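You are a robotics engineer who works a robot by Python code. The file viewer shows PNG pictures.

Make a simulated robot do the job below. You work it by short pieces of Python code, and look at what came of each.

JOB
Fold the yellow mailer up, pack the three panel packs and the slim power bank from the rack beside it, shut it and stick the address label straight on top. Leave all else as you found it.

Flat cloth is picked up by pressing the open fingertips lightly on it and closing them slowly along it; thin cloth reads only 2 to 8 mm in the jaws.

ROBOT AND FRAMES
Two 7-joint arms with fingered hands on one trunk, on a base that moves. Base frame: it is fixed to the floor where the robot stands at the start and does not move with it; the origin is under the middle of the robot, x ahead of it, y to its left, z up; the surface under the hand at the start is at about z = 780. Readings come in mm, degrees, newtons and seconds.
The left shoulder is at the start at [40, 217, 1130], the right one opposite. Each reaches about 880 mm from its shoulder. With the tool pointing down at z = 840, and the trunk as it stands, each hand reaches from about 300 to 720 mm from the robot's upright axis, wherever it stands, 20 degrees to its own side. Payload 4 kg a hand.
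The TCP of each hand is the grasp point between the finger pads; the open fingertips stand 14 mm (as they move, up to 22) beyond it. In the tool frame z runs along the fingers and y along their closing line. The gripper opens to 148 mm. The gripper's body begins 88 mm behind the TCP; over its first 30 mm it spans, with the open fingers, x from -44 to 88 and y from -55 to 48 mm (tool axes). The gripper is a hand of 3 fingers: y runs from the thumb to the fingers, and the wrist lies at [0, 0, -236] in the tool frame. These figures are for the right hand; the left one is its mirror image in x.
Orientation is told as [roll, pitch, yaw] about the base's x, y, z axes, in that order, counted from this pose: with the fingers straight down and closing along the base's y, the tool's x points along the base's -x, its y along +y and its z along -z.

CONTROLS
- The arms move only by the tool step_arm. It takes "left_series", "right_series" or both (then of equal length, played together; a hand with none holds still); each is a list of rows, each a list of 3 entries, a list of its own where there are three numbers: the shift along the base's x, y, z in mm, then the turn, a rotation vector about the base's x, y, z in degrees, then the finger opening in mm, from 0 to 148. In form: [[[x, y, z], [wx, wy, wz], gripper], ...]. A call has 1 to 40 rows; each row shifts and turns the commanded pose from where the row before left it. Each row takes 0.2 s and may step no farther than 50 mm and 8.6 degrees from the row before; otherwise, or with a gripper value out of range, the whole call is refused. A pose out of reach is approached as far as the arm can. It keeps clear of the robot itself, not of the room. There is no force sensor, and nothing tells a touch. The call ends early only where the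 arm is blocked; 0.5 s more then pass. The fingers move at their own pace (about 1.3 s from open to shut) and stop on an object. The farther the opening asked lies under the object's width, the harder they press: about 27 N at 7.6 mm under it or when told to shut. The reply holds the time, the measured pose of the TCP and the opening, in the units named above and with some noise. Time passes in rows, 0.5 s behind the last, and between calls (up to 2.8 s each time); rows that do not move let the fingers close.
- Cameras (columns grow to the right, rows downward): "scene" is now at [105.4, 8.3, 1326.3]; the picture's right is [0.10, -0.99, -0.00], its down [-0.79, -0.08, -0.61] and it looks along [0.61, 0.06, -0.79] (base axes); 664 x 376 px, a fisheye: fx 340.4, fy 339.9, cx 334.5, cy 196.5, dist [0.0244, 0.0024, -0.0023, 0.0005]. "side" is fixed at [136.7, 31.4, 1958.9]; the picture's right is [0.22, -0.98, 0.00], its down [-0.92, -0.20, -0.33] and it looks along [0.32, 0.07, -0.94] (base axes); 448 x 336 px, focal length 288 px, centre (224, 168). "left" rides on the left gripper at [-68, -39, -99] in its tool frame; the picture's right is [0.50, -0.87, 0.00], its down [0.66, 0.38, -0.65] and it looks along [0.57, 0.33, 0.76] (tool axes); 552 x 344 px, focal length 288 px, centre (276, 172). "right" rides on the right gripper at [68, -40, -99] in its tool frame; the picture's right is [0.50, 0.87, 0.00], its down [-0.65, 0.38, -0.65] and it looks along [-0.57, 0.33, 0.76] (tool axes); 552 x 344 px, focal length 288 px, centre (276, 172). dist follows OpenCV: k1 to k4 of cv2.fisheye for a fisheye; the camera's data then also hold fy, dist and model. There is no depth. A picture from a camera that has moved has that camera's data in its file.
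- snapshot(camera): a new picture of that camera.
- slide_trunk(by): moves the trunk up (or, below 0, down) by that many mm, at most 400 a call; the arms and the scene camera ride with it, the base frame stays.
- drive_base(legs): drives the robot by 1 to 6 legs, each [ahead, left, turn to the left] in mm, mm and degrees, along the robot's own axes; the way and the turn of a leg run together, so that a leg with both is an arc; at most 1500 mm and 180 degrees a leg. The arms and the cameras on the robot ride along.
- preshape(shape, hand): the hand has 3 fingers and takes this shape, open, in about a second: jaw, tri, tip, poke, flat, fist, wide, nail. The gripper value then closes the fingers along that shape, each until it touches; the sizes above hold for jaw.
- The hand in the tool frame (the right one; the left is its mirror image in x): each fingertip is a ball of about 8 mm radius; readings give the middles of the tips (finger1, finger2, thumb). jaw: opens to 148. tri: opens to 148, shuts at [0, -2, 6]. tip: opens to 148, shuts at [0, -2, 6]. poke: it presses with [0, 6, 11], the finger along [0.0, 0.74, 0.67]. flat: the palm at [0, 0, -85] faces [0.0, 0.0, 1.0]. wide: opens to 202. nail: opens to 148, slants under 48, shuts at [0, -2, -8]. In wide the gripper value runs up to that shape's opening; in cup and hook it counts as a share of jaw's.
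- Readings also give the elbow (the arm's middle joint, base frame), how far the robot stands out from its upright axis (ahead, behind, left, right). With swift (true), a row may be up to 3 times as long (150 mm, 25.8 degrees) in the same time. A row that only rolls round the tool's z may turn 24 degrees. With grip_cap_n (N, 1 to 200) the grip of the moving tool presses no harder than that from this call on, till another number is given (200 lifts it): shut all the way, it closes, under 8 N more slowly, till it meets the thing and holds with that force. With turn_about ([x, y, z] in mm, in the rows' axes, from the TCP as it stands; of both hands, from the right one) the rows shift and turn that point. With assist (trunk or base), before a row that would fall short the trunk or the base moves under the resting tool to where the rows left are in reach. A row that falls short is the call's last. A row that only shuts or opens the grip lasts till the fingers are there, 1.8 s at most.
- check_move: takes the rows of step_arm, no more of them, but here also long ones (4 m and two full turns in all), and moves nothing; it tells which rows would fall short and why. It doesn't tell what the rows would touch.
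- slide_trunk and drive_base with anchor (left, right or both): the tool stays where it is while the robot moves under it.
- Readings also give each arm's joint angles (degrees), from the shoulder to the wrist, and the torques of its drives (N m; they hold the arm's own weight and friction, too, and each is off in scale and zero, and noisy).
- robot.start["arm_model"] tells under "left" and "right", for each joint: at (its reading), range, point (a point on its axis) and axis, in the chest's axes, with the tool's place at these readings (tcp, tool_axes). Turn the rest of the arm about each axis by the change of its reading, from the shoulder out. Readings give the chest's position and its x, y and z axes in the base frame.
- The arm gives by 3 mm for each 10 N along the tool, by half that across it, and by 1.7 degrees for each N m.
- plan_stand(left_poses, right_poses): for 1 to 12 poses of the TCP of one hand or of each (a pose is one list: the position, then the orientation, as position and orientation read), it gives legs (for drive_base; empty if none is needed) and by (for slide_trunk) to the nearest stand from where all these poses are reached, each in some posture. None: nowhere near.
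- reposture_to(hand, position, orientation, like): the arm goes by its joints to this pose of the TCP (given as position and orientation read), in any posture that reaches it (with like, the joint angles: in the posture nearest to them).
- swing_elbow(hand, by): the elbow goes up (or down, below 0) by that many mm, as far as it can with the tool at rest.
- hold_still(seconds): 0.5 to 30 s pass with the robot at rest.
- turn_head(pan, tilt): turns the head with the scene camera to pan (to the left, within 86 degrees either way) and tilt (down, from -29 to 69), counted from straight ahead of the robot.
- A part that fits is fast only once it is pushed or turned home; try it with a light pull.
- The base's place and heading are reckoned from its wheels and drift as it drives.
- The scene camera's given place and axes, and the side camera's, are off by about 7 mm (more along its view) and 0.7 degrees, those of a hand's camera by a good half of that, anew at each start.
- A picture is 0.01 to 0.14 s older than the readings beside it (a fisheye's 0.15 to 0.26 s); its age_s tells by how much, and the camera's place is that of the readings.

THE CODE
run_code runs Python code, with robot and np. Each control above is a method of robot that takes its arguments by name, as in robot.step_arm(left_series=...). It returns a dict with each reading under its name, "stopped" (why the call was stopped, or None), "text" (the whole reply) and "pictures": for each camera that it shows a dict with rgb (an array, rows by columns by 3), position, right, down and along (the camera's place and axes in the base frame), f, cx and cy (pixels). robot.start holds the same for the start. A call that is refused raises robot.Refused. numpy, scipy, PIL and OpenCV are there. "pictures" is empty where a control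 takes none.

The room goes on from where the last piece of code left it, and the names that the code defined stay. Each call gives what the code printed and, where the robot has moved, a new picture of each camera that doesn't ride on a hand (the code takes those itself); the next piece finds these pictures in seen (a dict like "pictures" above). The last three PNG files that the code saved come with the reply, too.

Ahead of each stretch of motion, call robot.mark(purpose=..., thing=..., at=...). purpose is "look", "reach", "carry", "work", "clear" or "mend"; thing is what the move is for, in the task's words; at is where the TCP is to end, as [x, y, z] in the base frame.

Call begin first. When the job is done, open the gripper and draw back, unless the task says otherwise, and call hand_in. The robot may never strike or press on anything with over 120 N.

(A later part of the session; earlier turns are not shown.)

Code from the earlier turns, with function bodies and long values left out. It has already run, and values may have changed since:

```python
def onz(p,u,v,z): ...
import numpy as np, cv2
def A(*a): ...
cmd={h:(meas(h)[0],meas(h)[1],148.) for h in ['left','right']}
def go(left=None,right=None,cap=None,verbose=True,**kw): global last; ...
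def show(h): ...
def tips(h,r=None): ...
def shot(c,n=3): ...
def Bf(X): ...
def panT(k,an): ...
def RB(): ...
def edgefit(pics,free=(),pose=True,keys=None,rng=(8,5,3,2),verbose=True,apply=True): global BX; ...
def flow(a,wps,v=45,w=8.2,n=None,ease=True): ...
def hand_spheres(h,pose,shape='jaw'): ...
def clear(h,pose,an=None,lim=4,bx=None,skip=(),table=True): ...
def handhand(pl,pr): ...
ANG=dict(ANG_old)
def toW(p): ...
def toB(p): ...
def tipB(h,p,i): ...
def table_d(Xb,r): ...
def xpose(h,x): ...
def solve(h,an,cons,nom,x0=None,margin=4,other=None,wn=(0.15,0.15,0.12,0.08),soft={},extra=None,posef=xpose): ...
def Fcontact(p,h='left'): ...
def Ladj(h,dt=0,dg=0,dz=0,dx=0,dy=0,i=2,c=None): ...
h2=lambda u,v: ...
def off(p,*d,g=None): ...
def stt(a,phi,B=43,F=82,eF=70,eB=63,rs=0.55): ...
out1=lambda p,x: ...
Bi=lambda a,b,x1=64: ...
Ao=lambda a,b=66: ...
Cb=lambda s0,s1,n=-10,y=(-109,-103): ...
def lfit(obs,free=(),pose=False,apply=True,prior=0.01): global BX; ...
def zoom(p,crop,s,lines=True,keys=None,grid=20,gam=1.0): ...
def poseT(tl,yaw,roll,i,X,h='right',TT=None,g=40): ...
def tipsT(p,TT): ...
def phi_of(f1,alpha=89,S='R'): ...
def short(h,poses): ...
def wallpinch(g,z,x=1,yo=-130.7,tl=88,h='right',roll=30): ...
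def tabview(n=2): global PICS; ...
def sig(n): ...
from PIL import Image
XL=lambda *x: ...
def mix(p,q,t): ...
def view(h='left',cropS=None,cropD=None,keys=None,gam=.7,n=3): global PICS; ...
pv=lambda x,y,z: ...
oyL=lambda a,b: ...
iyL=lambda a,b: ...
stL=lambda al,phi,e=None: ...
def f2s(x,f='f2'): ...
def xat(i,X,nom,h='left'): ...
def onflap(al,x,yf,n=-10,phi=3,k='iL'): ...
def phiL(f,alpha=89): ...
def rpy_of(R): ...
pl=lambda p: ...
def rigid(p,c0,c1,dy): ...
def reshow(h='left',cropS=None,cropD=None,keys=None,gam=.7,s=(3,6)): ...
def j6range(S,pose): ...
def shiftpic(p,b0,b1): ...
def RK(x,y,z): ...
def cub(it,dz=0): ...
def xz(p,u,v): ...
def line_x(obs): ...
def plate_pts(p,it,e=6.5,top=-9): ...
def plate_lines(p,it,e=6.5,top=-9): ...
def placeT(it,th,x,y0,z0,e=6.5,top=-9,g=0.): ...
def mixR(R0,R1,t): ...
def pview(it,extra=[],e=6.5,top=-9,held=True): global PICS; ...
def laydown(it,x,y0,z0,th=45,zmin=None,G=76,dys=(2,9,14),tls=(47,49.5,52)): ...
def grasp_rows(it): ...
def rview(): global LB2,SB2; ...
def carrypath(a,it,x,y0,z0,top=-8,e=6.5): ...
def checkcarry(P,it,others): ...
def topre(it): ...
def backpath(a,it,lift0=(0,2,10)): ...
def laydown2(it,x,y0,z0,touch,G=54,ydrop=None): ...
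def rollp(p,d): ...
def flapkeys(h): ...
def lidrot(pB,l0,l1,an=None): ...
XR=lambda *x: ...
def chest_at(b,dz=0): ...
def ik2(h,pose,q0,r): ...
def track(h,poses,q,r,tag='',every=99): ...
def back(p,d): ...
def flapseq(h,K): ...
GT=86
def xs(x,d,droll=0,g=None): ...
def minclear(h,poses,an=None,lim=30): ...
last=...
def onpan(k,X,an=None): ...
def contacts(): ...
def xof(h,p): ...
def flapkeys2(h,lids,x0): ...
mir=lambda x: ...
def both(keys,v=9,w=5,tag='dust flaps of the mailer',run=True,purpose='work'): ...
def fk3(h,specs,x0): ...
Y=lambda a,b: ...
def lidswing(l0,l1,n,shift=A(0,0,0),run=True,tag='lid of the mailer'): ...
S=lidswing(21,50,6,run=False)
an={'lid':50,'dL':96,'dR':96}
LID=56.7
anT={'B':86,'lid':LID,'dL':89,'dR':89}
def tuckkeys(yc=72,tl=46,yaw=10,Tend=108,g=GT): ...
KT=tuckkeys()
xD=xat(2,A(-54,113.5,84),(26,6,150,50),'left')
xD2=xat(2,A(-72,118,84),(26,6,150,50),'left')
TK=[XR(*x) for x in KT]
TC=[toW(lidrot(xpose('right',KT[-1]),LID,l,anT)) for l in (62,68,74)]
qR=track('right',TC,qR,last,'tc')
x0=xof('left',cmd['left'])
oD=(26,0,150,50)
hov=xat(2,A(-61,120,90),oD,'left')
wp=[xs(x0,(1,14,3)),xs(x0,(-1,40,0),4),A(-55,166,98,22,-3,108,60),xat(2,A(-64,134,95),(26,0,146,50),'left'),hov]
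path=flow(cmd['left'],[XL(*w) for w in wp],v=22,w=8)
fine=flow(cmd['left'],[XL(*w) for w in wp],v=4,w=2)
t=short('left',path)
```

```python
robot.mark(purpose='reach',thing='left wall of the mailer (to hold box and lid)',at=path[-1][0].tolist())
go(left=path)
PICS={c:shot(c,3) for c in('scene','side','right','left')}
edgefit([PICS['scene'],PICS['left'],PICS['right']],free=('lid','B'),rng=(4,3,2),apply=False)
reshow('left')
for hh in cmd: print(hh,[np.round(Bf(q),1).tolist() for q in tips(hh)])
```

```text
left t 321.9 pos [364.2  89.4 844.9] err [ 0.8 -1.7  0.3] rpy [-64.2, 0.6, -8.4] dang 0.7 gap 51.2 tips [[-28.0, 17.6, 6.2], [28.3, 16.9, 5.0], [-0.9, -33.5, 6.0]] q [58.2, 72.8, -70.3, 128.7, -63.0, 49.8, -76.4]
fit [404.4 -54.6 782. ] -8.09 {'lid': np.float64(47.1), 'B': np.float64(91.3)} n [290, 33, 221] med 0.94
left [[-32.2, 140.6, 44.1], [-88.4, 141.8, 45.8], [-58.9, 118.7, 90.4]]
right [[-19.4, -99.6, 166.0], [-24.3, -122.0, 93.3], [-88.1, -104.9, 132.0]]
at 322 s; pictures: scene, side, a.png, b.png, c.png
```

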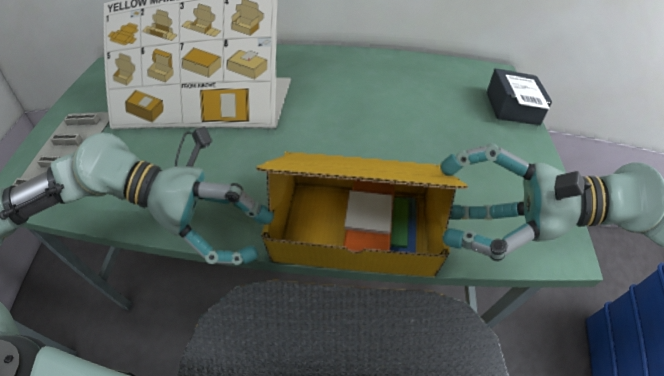

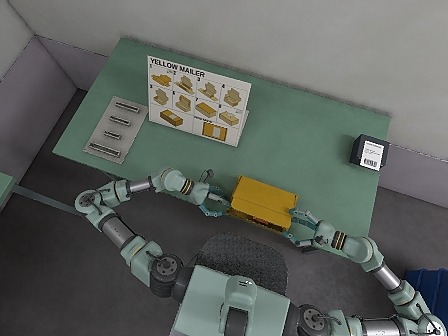

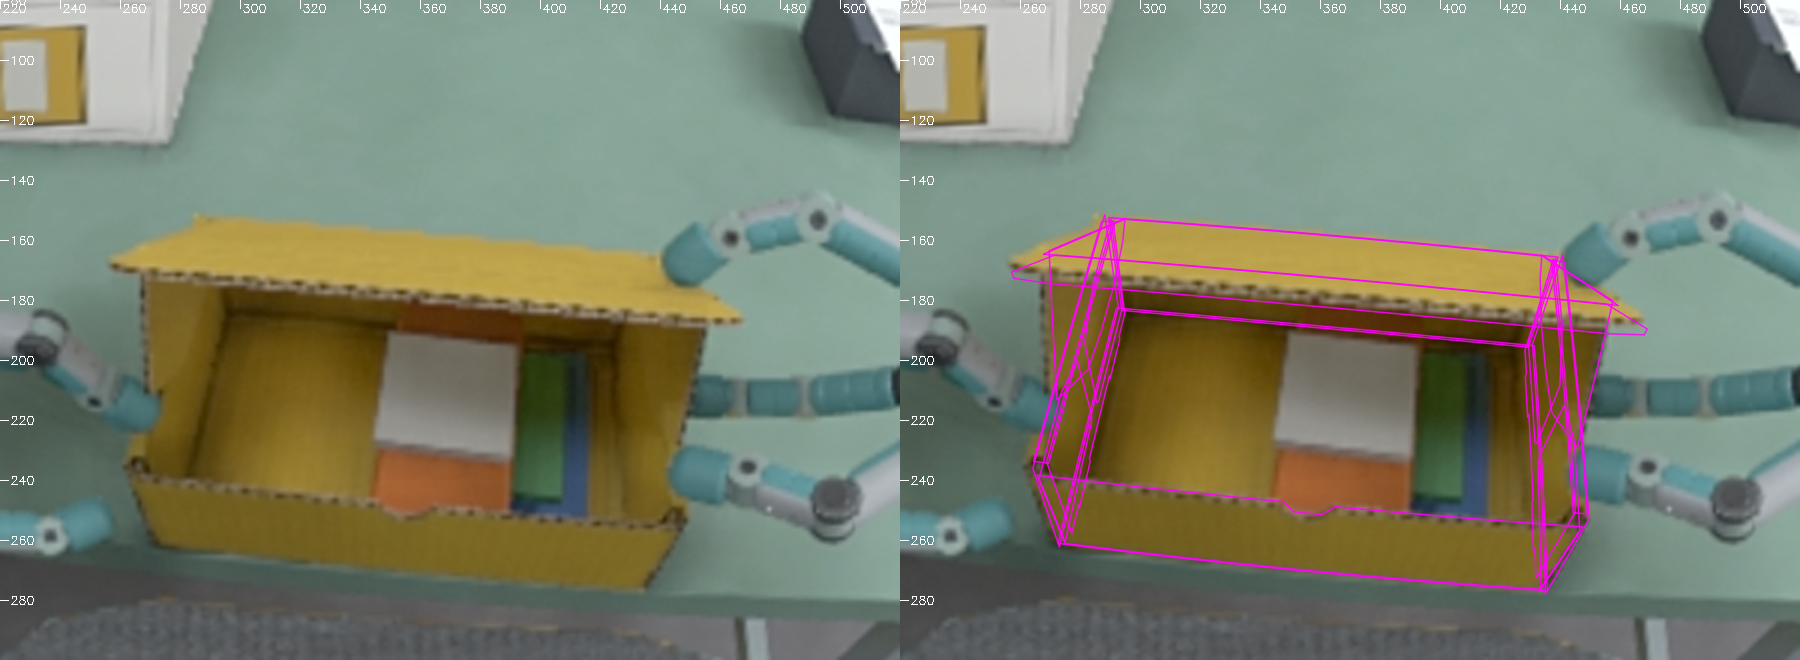

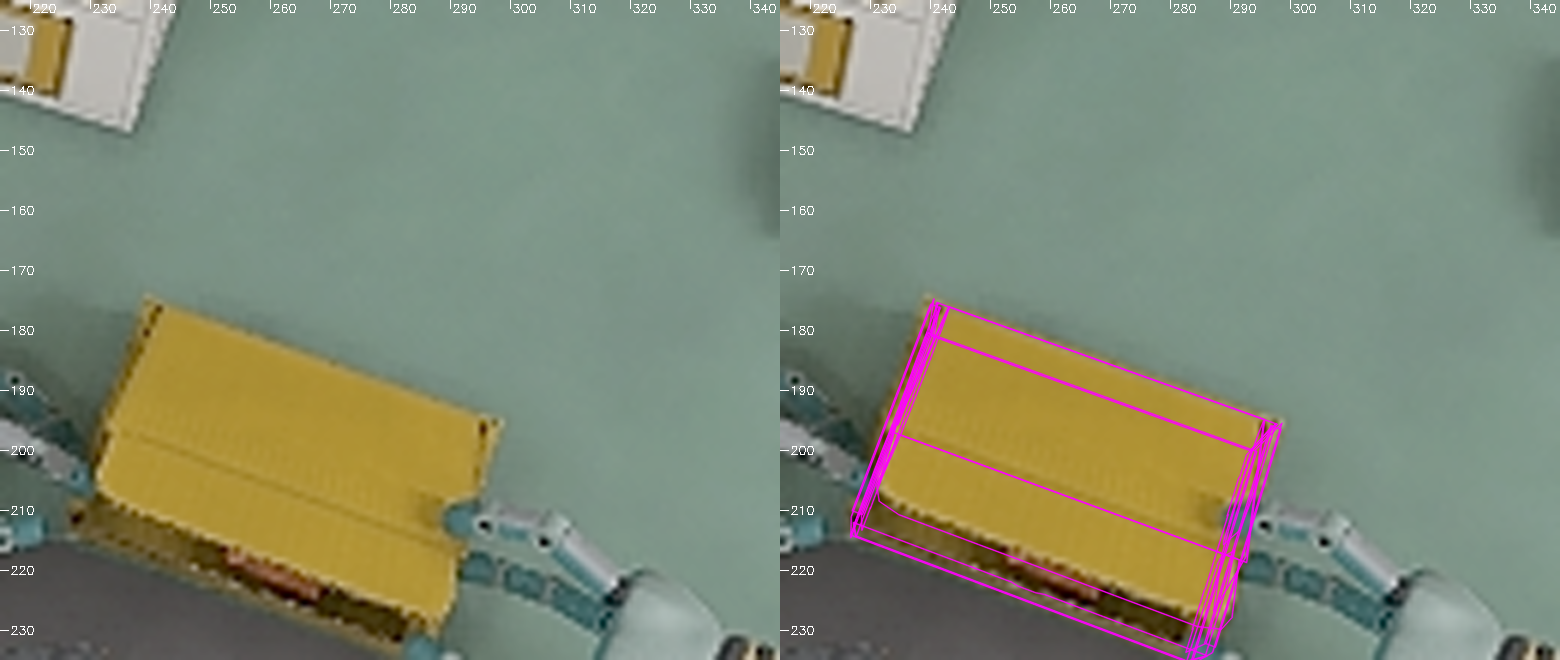

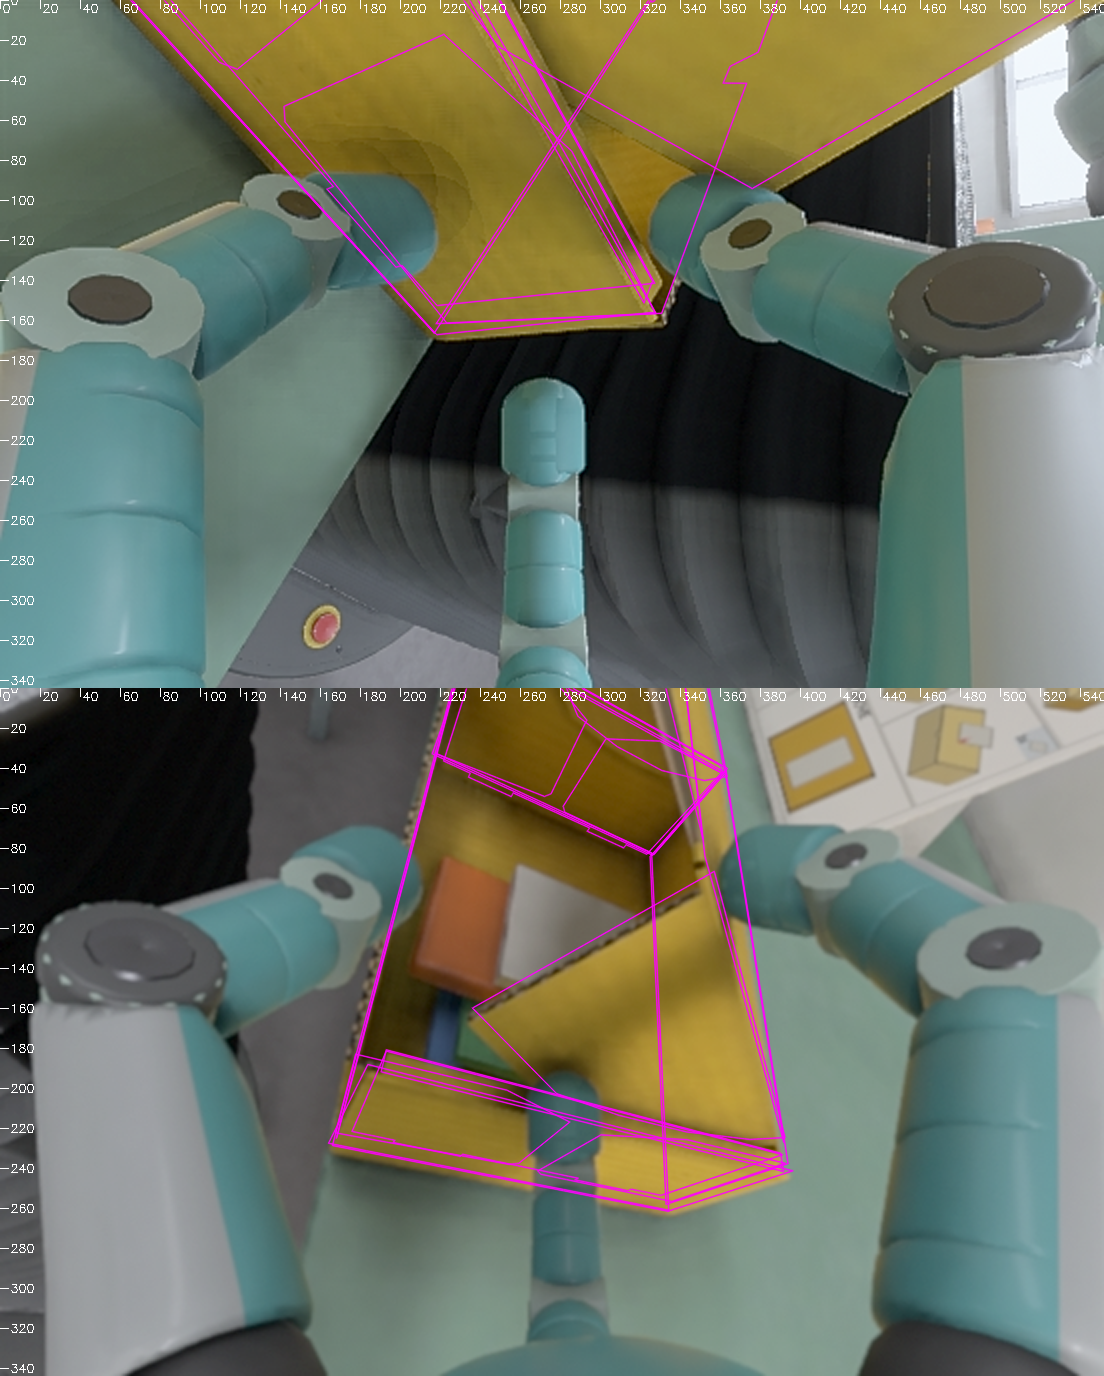

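```python
Image.fromarray(zoom(PICS['left'],(210,0,410,175),6,False,gam=1.0,grid=10)).save('a.png')
p=PICS['left']
for uv in [(229,0),(275,75),(320,150),(252,0),(292,70),(330,141),(217,170),(330,162)]:
    print(uv,Bf(onz(p,uv,782+75.5)).round(1),Bf(onz(p,uv,781)).round(1))
```

```text
Traceback (most recent call last):
  File "code230", line 4, in <module>
    print(uv,Bf(onz(p,uv,782+75.5)).round(1),Bf(onz(p,uv,781)).round(1))
                ~~~^^^^^^^^^^^^^^^
TypeError: onz() missing 1 required positional argument: 'z'
at 322 s; pictures: a.png
```

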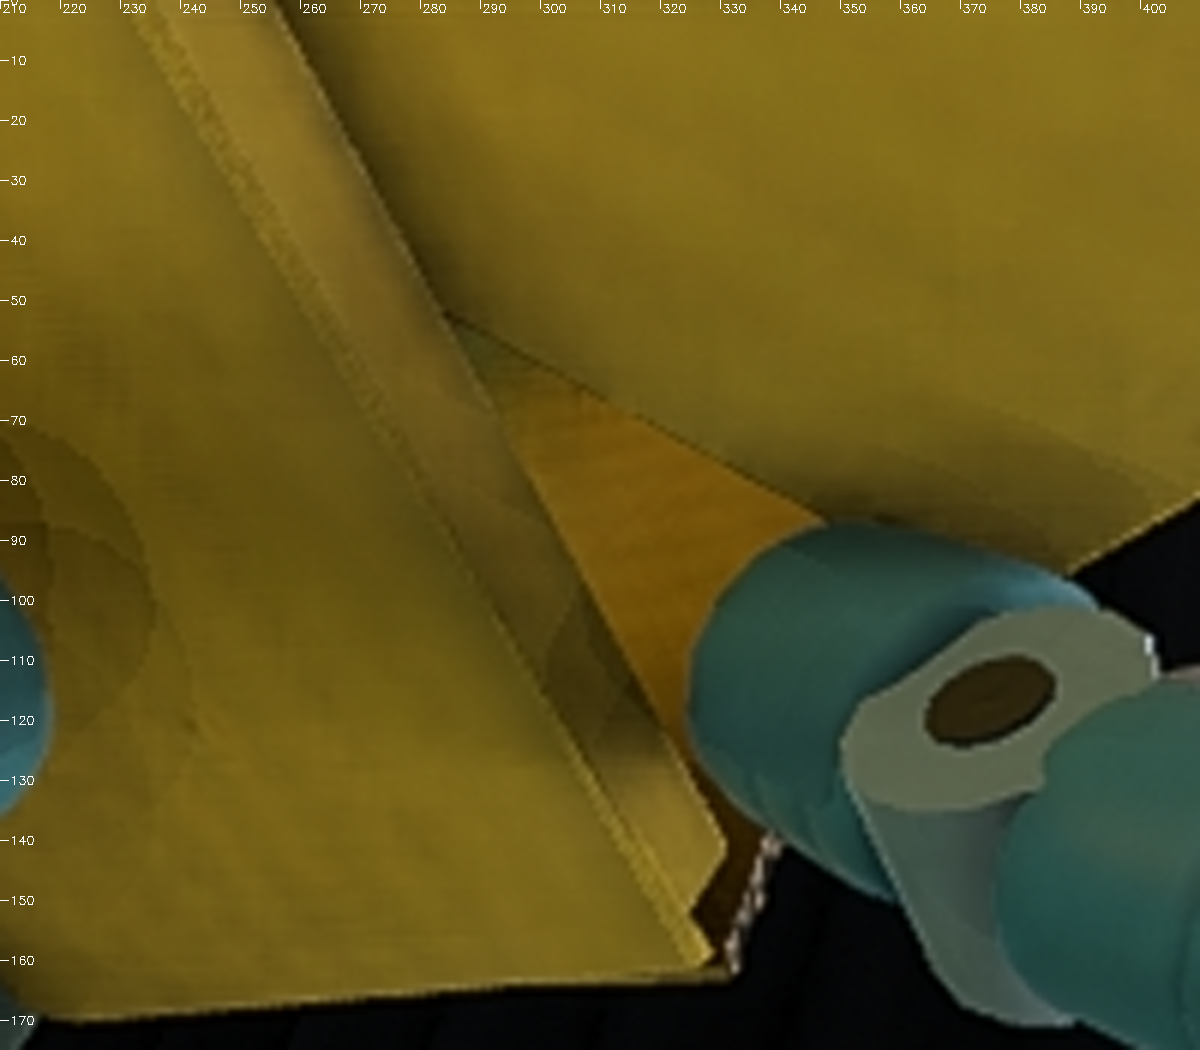

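```python
def onB(p,uv,axis,val):
    o=Bf(p['position']); d=RB().T@(onz(p,uv[0],uv[1],700)-p['position']); return (o+d*(val-o[axis])/d[axis]).round(1)
for nm,uv in [('outer',(231,3)),('outer',(277,78)),('outer',(326,161)),('inner',(256,0)),('inner',(293,70)),('inner',(331,141))]:
    print(nm,onB(p,uv,2,75.5),onB(p,uv,2,77))
print('bottom corner',onB(p,(216,170),2,-1))
for uv in [(284,52),(347,86),(389,95),(410,82)]: print('flap',onB(p,uv,1,113))
print('cam',Bf(p['position']).round())
```

```text
outer [ -5.9 126.3  75.5] [ -5.7 128.3  77. ]
outer [-33.3 125.3  75.5] [-32.4 127.3  77. ]
outer [-77.2 124.8  75.5] [-75.3 126.9  77. ]
inner [-10.4 113.7  75.5] [-10. 116.  77.]
inner [-37.3 113.9  75.5] [-36.3 116.2  77. ]
inner [-75.4 113.9  75.5] [-73.5 116.2  77. ]
bottom corner [-78.2 122.9  -1. ]
flap [-30.  113.   75.1]
flap [-50.4 113.   92.5]
flap [-58.3 113.  105.9]
flap [-55.  113.  113.7]
cam [  3. 207. 136.]
at 322 s; pictures: none, as the robot has not moved
```

```python
pl_=[XL(*xat(2,A(*q),oD,'left')) for q in ((-58.5,118,84.5),(-56,117.3,80.5),(-56,117.3,76.5))]
x0=xof('right',cmd['right'])
wp=[xs(x0,(1.5,-14,3)),xs(x0,(2,-40,10),4),A(-42,-160,205,30,0,100,80),A(-40,-130,262,40,3,124,GT)]
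pr_=flow(cmd['right'],[XR(*w) for w in wp],v=26,w=8)
fine=flow(cmd['right'],[XR(*w) for w in wp],v=4,w=2)
print(len(pr_),minclear('right',fine[6:]),minclear('right',fine[8:],{'B':86,'lid':44}))
t=[short('left',pl_),short('right',pr_)]; print(t)
mc=minclear('right',fine[8:],{'B':86,'lid':44})
if all(x.startswith('every') for x in t) and mc[0][1][0]>=5:
    robot.mark(purpose='work',thing='left wall of the mailer (hold box, prop lid)',at=pl_[-1][0].tolist()); go(left=pl_)
    print([np.round(Bf(q),1).tolist() for q in tips('left')])
    robot.mark(purpose='reach',thing='tuck flap of the mailer',at=pr_[-1][0].tolist()); go(right=pr_)
    PICS={c:shot(c,3) for c in('scene','side','right','left')}
    edgefit([PICS['scene'],PICS['right']],free=('lid','B'),rng=(8,6,4,3,2),apply=False)
    reshow('left')
```

```text
9 [('f1t-lid', (13, 0)), ('f1t-dR', (13, 0)), ('f1t-T', (21, 0)), ('f2t-oR', (27, 0)), ('f2t-rR', (27, 0)), ('tht-T', (27, 16))] [('f1t-dR', (14, 0)), ('f1t-lid', (17, 0)), ('f1t-T', (23, 0)), ('tht-T', (26, 27))]
['every row is in reach', 'every row is in reach']
left t 323.0 pos [368.8  85.7 834.9] err [ 0.8 -2.   3.8] rpy [-64.5, 0.3, -8.5] dang 0.8 gap 52.9 tips [[-28.0, 17.6, 6.2], [28.3, 16.9, 5.0], [0.7, -37.4, 7.2]] q [56.8, 71.5, -70.7, 127.2, -63.2, 49.2, -78.0]
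[[-27.0, 137.4, 34.2], [-83.3, 138.7, 35.6], [-55.7, 113.1, 83.6]]
right t 326.1 pos [ 344.2 -180.5 1043.9] err [-2.4 -1.  -0.1] rpy [-46.6, 19.4, -167.4] dang 0.4 gap 85.0 tips [[44.3, 24.8, 6.0], [-44.0, 24.6, 5.9], [-0.5, -51.0, 5.8]] q [93.2, 61.5, -57.3, 123.4, -73.3, 85.1, -72.3]
fit [403.2 -63.  782. ] -8.0 {'lid': np.float64(46.4), 'B': np.float64(92.6)} n [128, 121] med 0.74
at 326 s; pictures: scene, side, a.png, b.png, c.png
```

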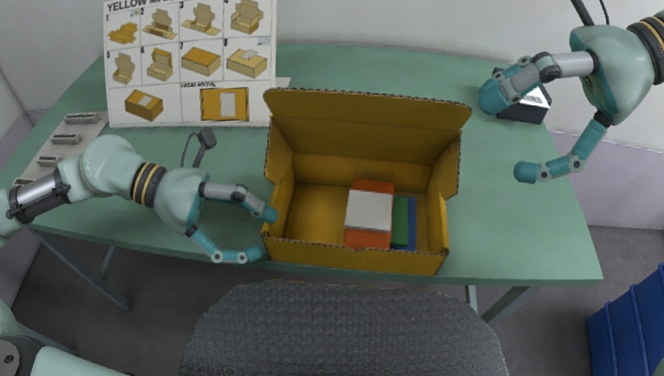

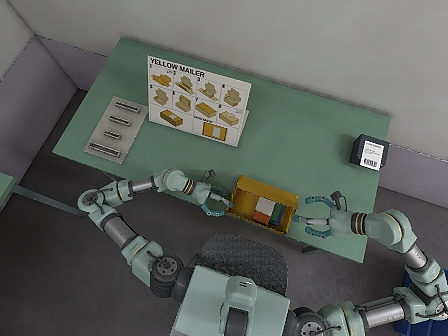

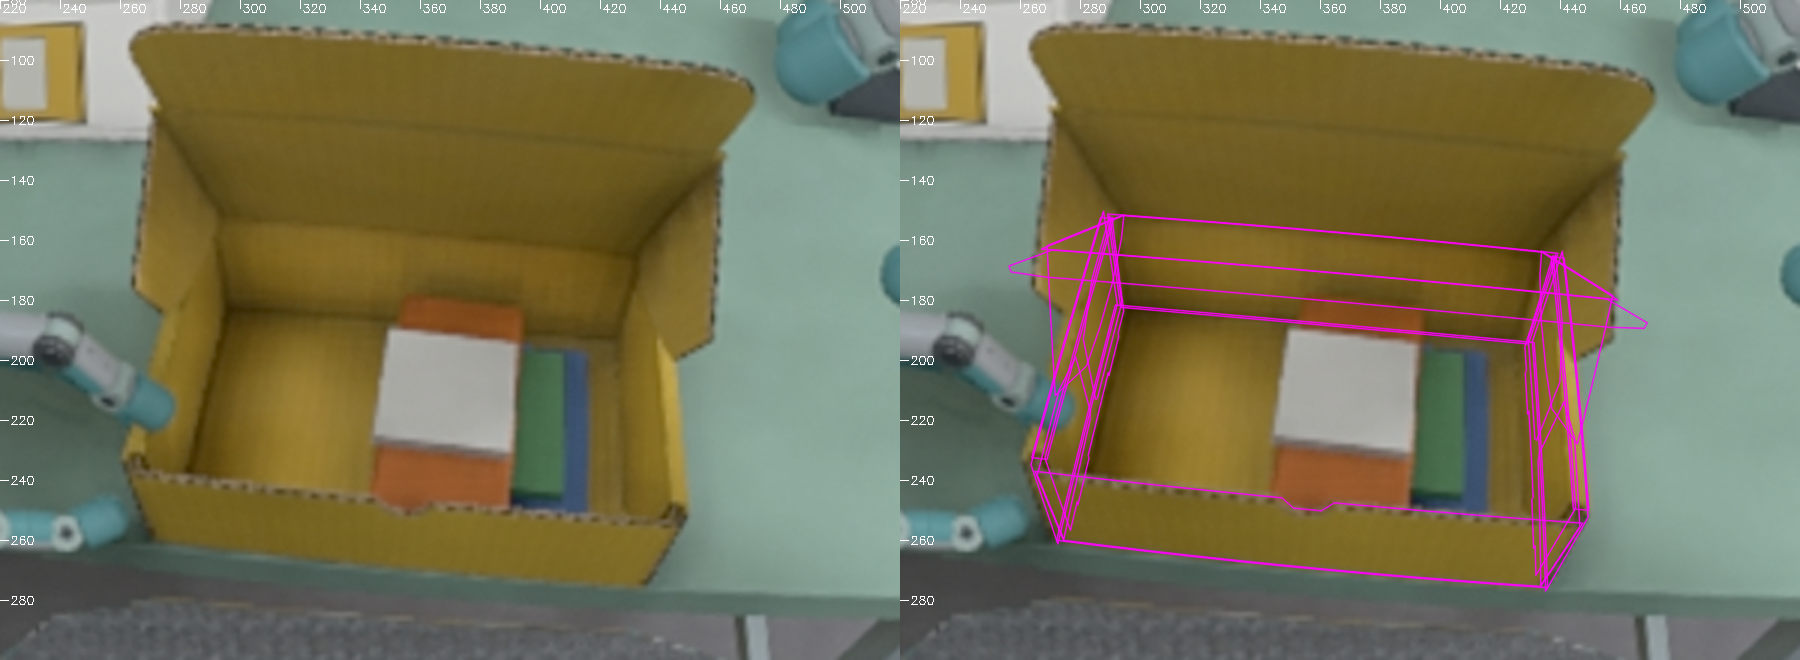

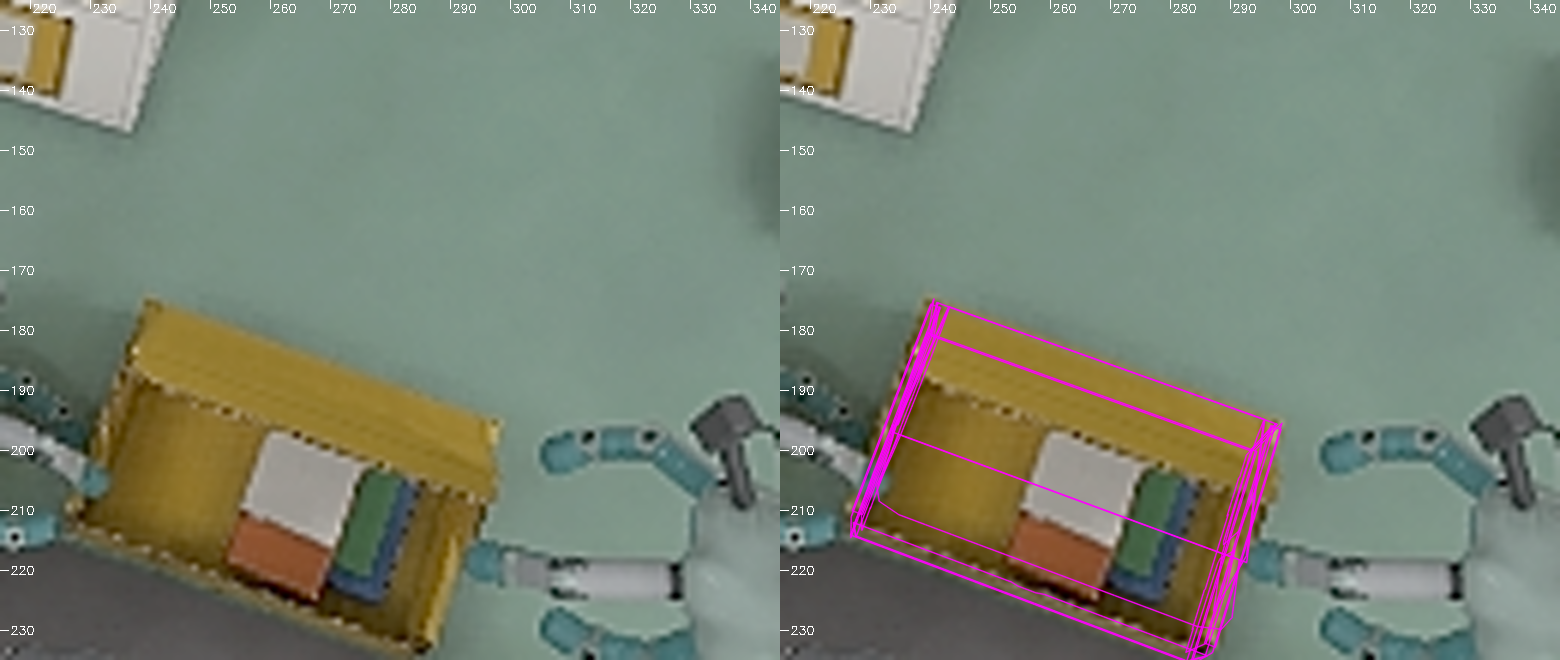

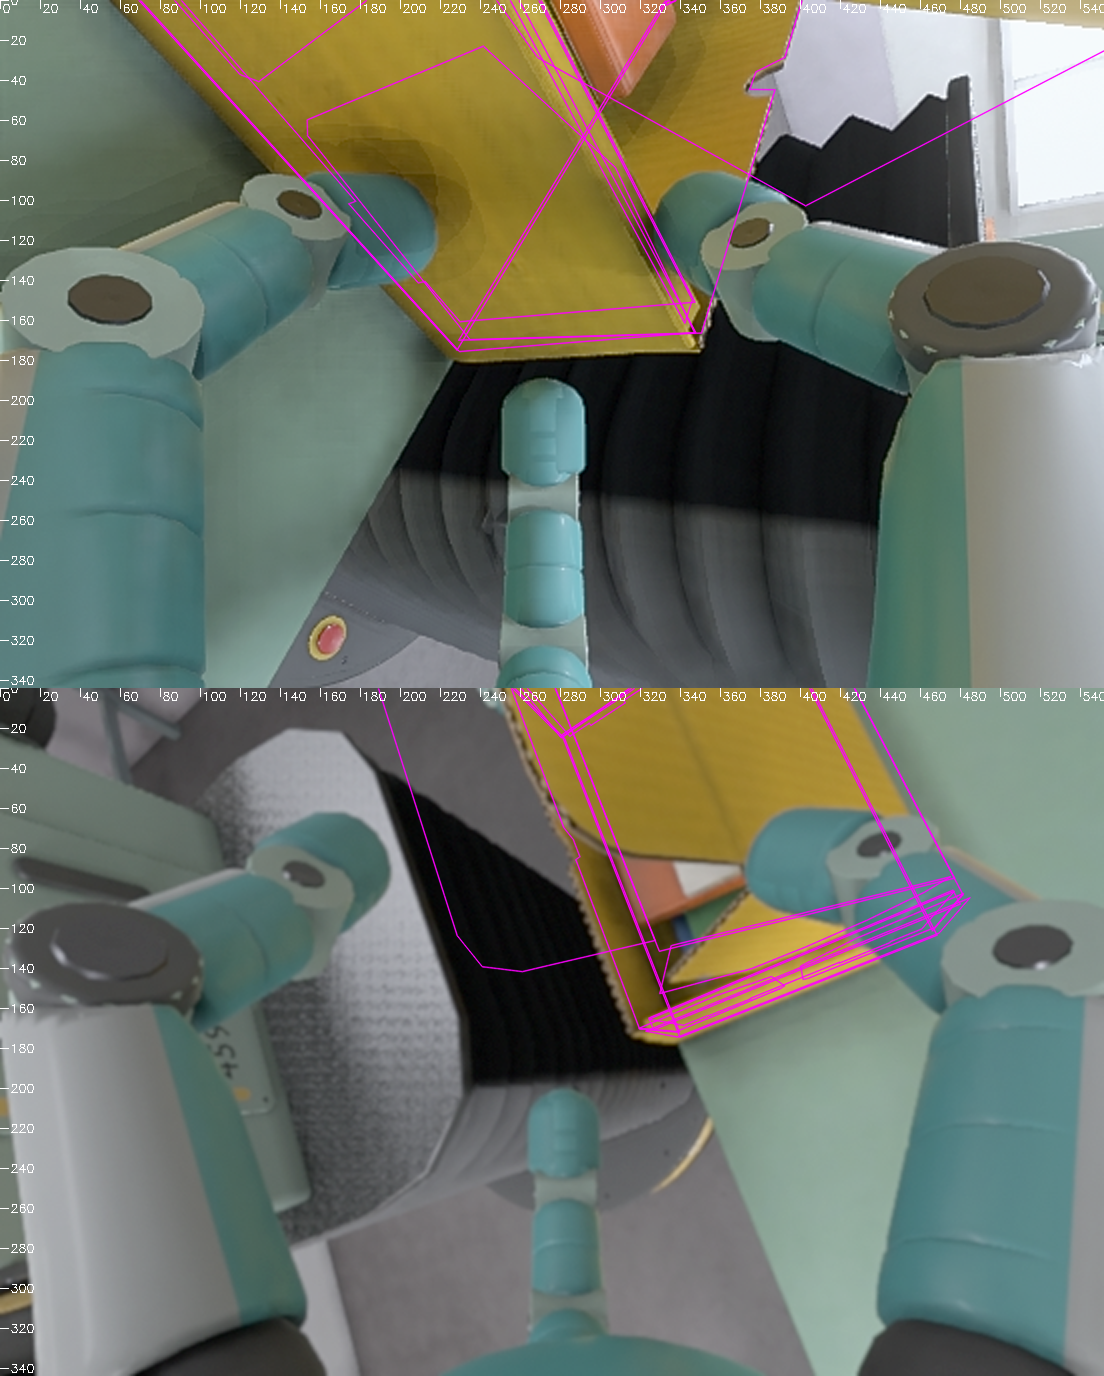

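```python
ANG.update(B=88,lid=32,dL=83,dR=83)
edgefit([PICS['scene'],PICS['right']],free=('lid','B','dL','dR'),pose=False,rng=(5,4,3,2),apply=False)
edgefit([PICS['scene']],free=('lid','dL','dR'),pose=False,rng=(5,4,3,2),apply=False)
obs=[(PICS['scene'],'dL',(274,176),(264.5,175)),(PICS['scene'],'dR',(274,-176),(457.5,193)),(PICS['scene'],'lid',(303,109.5),(270,115.5)),(PICS['scene'],'lid',(303,-109.5),(461,131))]
lfit(obs,free=('lid','dL','dR'))
reshow('left')
Image.fromarray(np.hstack([zoom(PICS['scene'],(250,105,320,245),8,False,gam=.7,grid=10),zoom(PICS['scene'],(410,115,480,255),8,False,gam=.7,grid=10)])).save('b.png')
Image.fromarray(np.vstack([zoom(PICS['right'],(300,40,500,180),6,False,gam=.7,grid=10),zoom(PICS['right'],(300,40,500,180),6,True,gam=.7,grid=10)])).save('c.png')
```

```text
fit [404.3 -56.3 782. ] -8.0 {'lid': np.float64(27.0), 'B': np.float64(92.5), 'dL': np.float64(84.8), 'dR': np.float64(89.9)} n [195, 65] med 0.49
fit [404.3 -56.3 782. ] -8.0 {'lid': np.float64(32.4), 'dL': np.float64(82.7), 'dR': np.float64(86.8)} n [195] med 0.34
lfit [404.3 -56.3 782. ] -8.0 {'lid': 32.1, 'dL': 83.9, 'dR': 86.4} res [-0.1  0.4  0.  -0.1  2.1 -0.3  1.4  0.2]
at 326 s; pictures: a.png, b.png, c.png
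```

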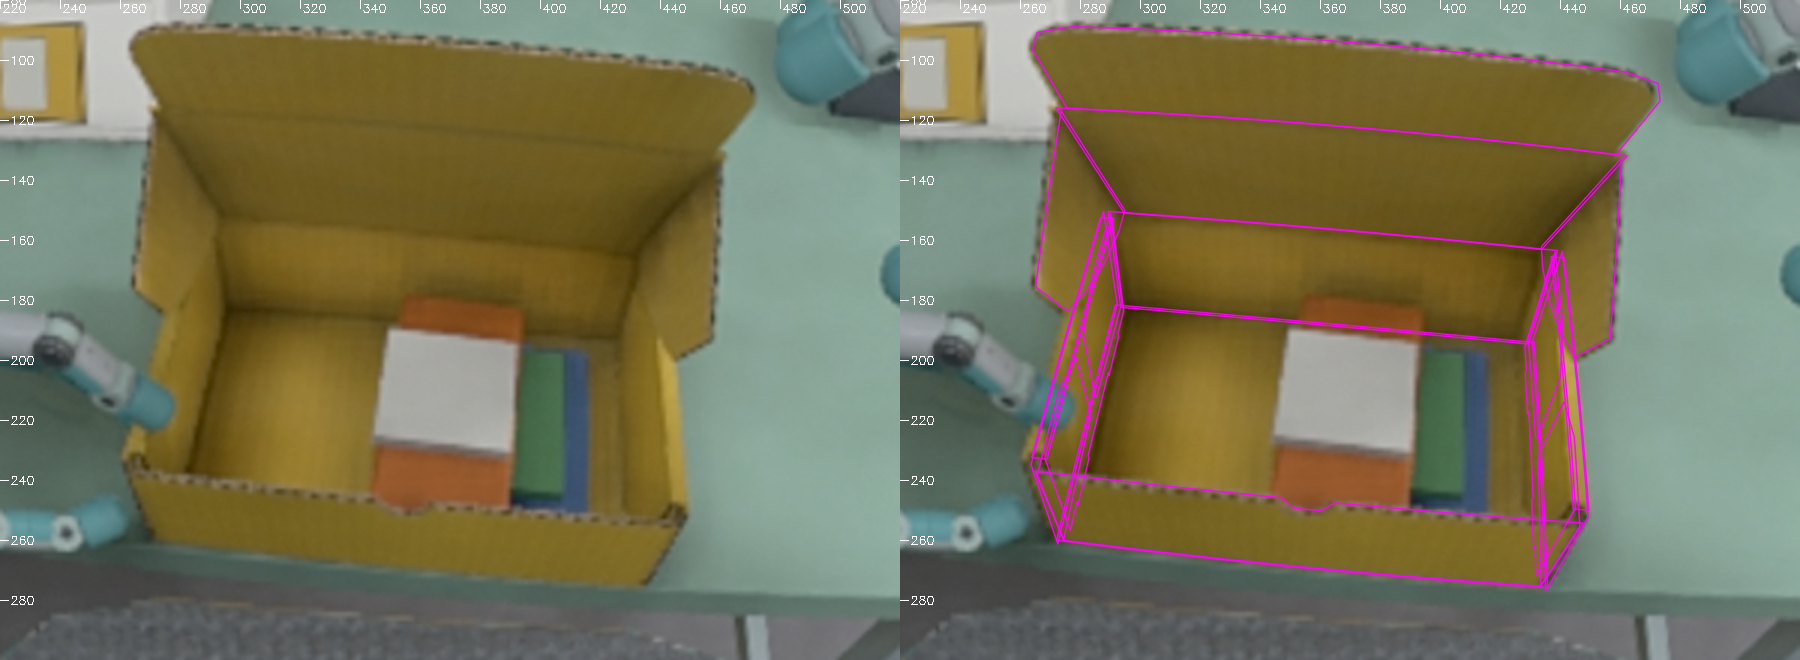

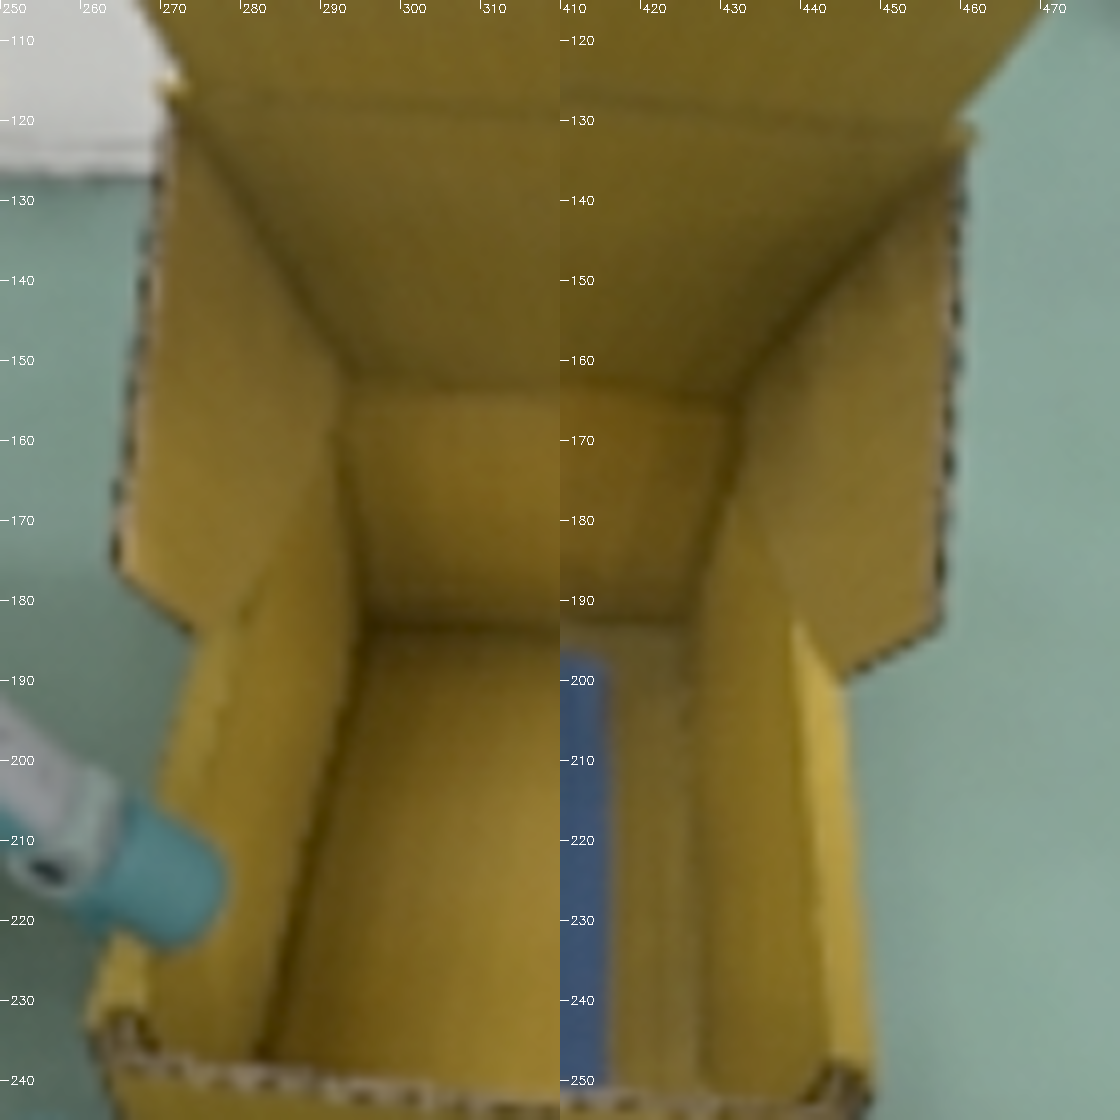

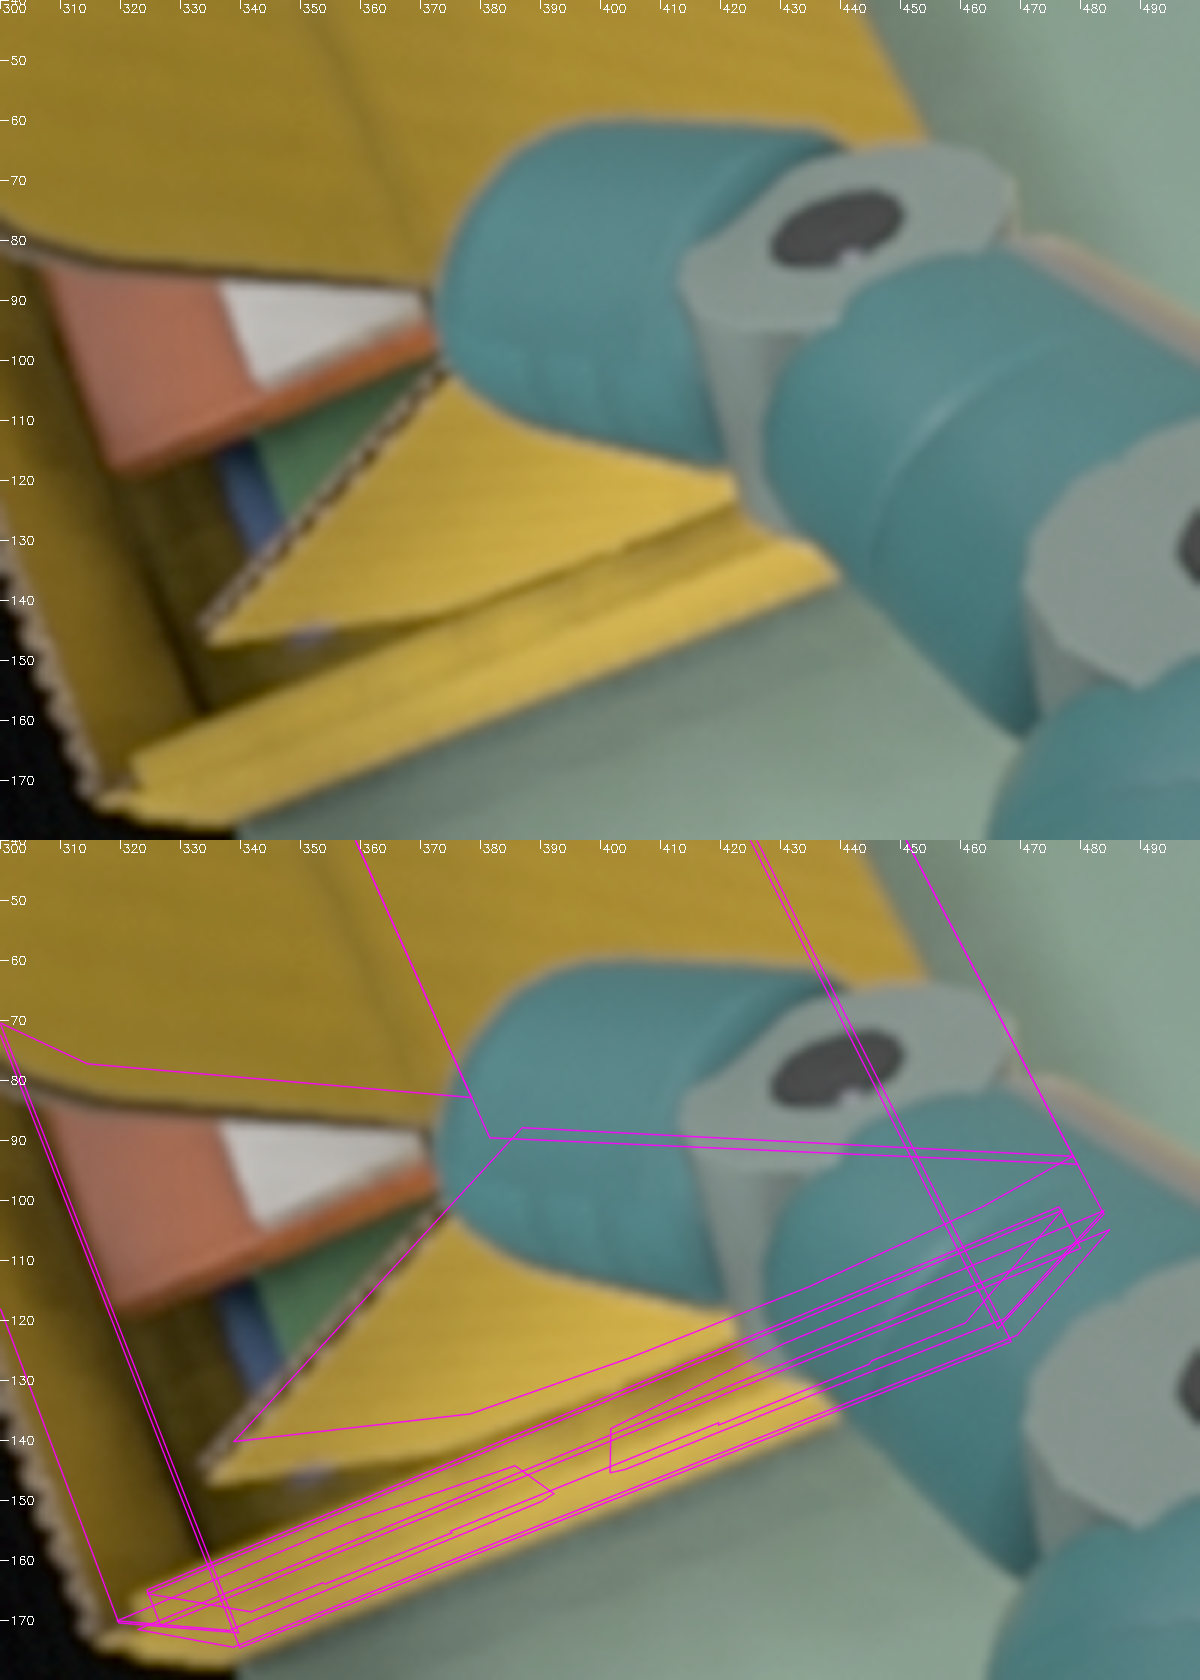

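```python
ANG.update(B=88,lid=32,dL=85,dR=86)
LID=56.5; anT={'B':86,'lid':LID,'dL':88,'dR':88}; YC=68
xE=solve('right',{**anT,'T':109},[(1,'T',(351,353),(YC-2,YC+2),-9),(0,'lid',(225,255),(YC-15,YC+20),-12)],A(43,6,140,GT),margin=4,wn=(.3,.3,.1,3))
def tk(an,s,o,y=YC,n=-9):
    R,t=panT('T',{**ANG,**an}); X=R@A(303+s,y,n)+t; xx=xat(1,X,o,'right')
    print({k:round(v) for k,v in an.items() if k in('lid','T')},np.round(xx).astype(int).tolist(),X.round().tolist(),clear('right',XR(*xx),an,lim=8),handhand(cmd['left'],XR(*xx))[2]); return xx
oE=xE[3:]
def oo(dt,dr): return (oE[0]+dt,oE[1],oE[2]+dr,GT)
Kin=[tk({'lid':32,'T':0},54,oo(2,-6),y=-85,n=-27),tk({'lid':32,'T':0},54,oo(7,-2),y=35,n=-21),tk({'lid':32,'T':0},54,oo(8,-2),n=-10),
     tk({'lid':43,'T':2},55,oo(8,-2)),tk({**anT,'T':4},56,oo(8,-2)),tk({**anT,'T':27},56,oo(6,-3)),tk({**anT,'T':52},55,oo(4,-4))]
Kfin=[tk({**anT,'T':72},53,oo(2,-4)),tk({**anT,'T':92},51,oo(1,-2)),xE]
path=flow(cmd['right'],[XR(*k) for k in Kin[:3]],v=40)+flow(XR(*Kin[2]),[XR(*k) for k in Kin[3:]],v=14)
fine=flow(cmd['right'],[XR(*k) for k in Kin[:3]],v=4)
print(len(path),minclear('right',fine[:-4]),short('right',path))
qR=track('right',path,last['right_joint angles'],last,every=4)
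```

```text
{'B': 86, 'lid': 56, 'T': 109, 'dL': 88, 'dR': 88} x [-24, 90, 149, 43, 6, 140, 86] tips [[25, 87, 132], [-61, 68, 121], [-36, 128, 182]] cost 0 {'f1t-lid': 2, 'f2t-T': -1} tab 115
{'lid': 32, 'T': 0} [33, -60, 295, 45, 6, 134, 86] [-0.0, -85.0, 265.0] {} 261
{'lid': 32, 'T': 0} [31, 61, 288, 50, 6, 138, 86] [-5.0, 35.0, 262.0] {} 173
{'lid': 32, 'T': 0} [21, 95, 283, 51, 6, 138, 86] [-15.0, 68.0, 256.0] {'f2t-T': -1, 'f2m-T': 2} 147
{'lid': 43, 'T': 2} [-15, 95, 260, 51, 6, 138, 86] [-51.0, 68.0, 234.0] {'f2t-T': -1, 'f2m-T': 4} 124
{'lid': 56, 'T': 4} [-44, 95, 230, 51, 6, 138, 86] [-80.0, 68.0, 204.0] {'f2t-T': -2, 'f2m-T': 7} 103
{'lid': 56, 'T': 27} [-56, 94, 212, 49, 6, 137, 86] [-91.0, 68.0, 184.0] {'f2t-T': -2} 92
{'lid': 56, 'T': 52} [-58, 94, 189, 47, 6, 136, 86] [-93.0, 68.0, 160.0] {'f2t-T': -1} 76
{'lid': 56, 'T': 72} [-51, 93, 172, 45, 6, 136, 86] [-86.0, 68.0, 143.0] {'f1t-lid': 6, 'f2t-T': -1} 68
{'lid': 56, 'T': 92} [-38, 91, 158, 44, 6, 138, 86] [-74.0, 68.0, 129.0] {'f1t-lid': 1, 'f2t-T': -1, 'f2m-T': 7} 55
17 [('f2t-T', (3, 18)), ('f2m-T', (6, 62)), ('f2p-T', (22, 62)), ('f1t-T', (29, 0)), ('tht-T', (29, 3))] every row is in reach
  right  3 [103, 36, -68, 101, -83, 91, -61] err 0 step 8 elb [306, -451, 1115]
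  right  7 [106, 20, -71, 100, -90, 85, -43] err 0 step 8 elb [352, -361, 1136]
  right  11 [103, 21, -71, 112, -93, 80, -32] err 0 step 8 elb [353, -369, 1120]
  right  15 [97, 23, -72, 122, -99, 74, -24] err 0 step 8 elb [356, -382, 1084]
  right  16 [95, 24, -72, 124, -101, 72, -24] err 0 step 8 elb [356, -386, 1071]
at 326 s; pictures: scene, side
```

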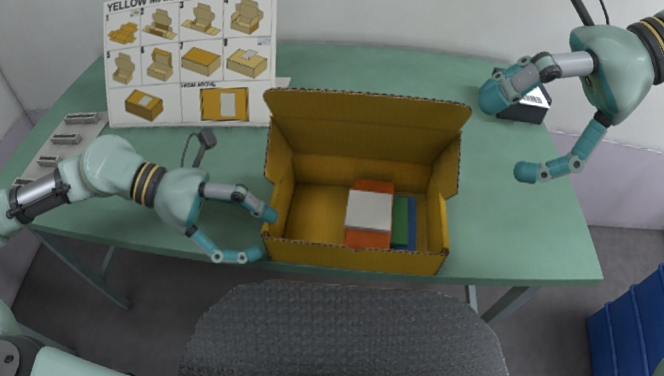

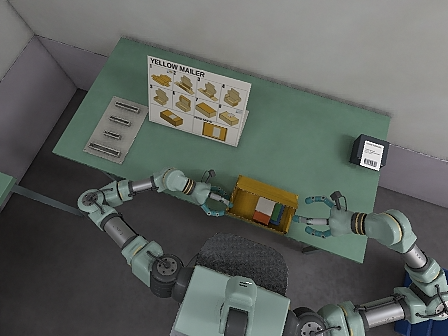

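```python
w0=tk({'lid':32,'T':0},52,oo(0,-10),y=-122,n=-22); w1=tk({'lid':32,'T':0},54,oo(4,-4),y=-60,n=-30)
way=[XR(*k) for k in (w0,w1,Kin[1],Kin[2])]
p1=flow(cmd['right'],way,v=36); p2=flow(way[-1],[XR(*k) for k in Kin[3:6]],v=15)
fine=flow(cmd['right'],way,v=4); mc=minclear('right',fine[:-10]); t=short('right',p1+p2); print(len(p1),len(p2),mc,t)
if mc[0][1][0]>=8 and t.startswith('every'):
    robot.mark(purpose='work',thing='tuck flap and lid of the mailer',at=p2[-1][0].tolist()); go(right=p1+p2); show('left')
    ANG.update(anT); ANG['T']=27
    PICS={c:shot(c,3) for c in('scene','side','right','left')}
    edgefit([PICS['scene'],PICS['right']],free=('lid','T'),rng=(5,4,3,2),apply=False)
    reshow('left')
    for hh in cmd: print(hh,[np.round(Bf(q),1).tolist() for q in tips(hh)])
```

```text
{'lid': 32, 'T': 0} [27, -96, 293, 43, 6, 130, 86] [-4.0, -122.0, 261.0] {} 284
{'lid': 32, 'T': 0} [37, -34, 295, 47, 6, 136, 86] [2.0, -60.0, 266.0] {} 245
8 8 [('f2t-T', (10, 59)), ('f2m-T', (12, 59)), ('f2p-T', (27, 59)), ('f1t-T', (30, 0)), ('tht-T', (30, 3))] every row is in reach
right t 329.9 pos [361.6  42.  997.5] err [-0.6 -2.6  3.8] rpy [-40.0, 8.0, -172.4] dang 0.4 gap 83.0 tips [[44.3, 24.8, 6.0], [-40.4, 21.7, 4.8], [-0.5, -51.0, 5.8]] q [99.6, 22.4, -71.0, 121.5, -97.6, 75.4, -24.3]
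left t 329.9 pos [368.2  82.  835.9] err [ 0.2 -5.7  4.8] rpy [-64.5, 0.2, -8.6] dang 0.8 gap 51.3 tips [[-28.0, 17.6, 6.2], [28.3, 16.9, 5.0], [0.2, -32.7, 6.5]] q [57.9, 71.4, -71.5, 127.7, -63.2, 48.8, -77.2]
fit [403.9 -53.8 782. ] -8.01 {'lid': np.float64(57.8), 'T': np.float64(11.1)} n [283, 56] med 1.46
left [[-27.0, 133.6, 35.2], [-83.3, 135.0, 36.6], [-55.3, 112.0, 80.6]]
right [[-6.9, 89.4, 201.3], [-88.5, 68.3, 192.4], [-71.7, 131.4, 243.5]]
at 330 s; pictures: scene, side, a.png, b.png, c.png
```

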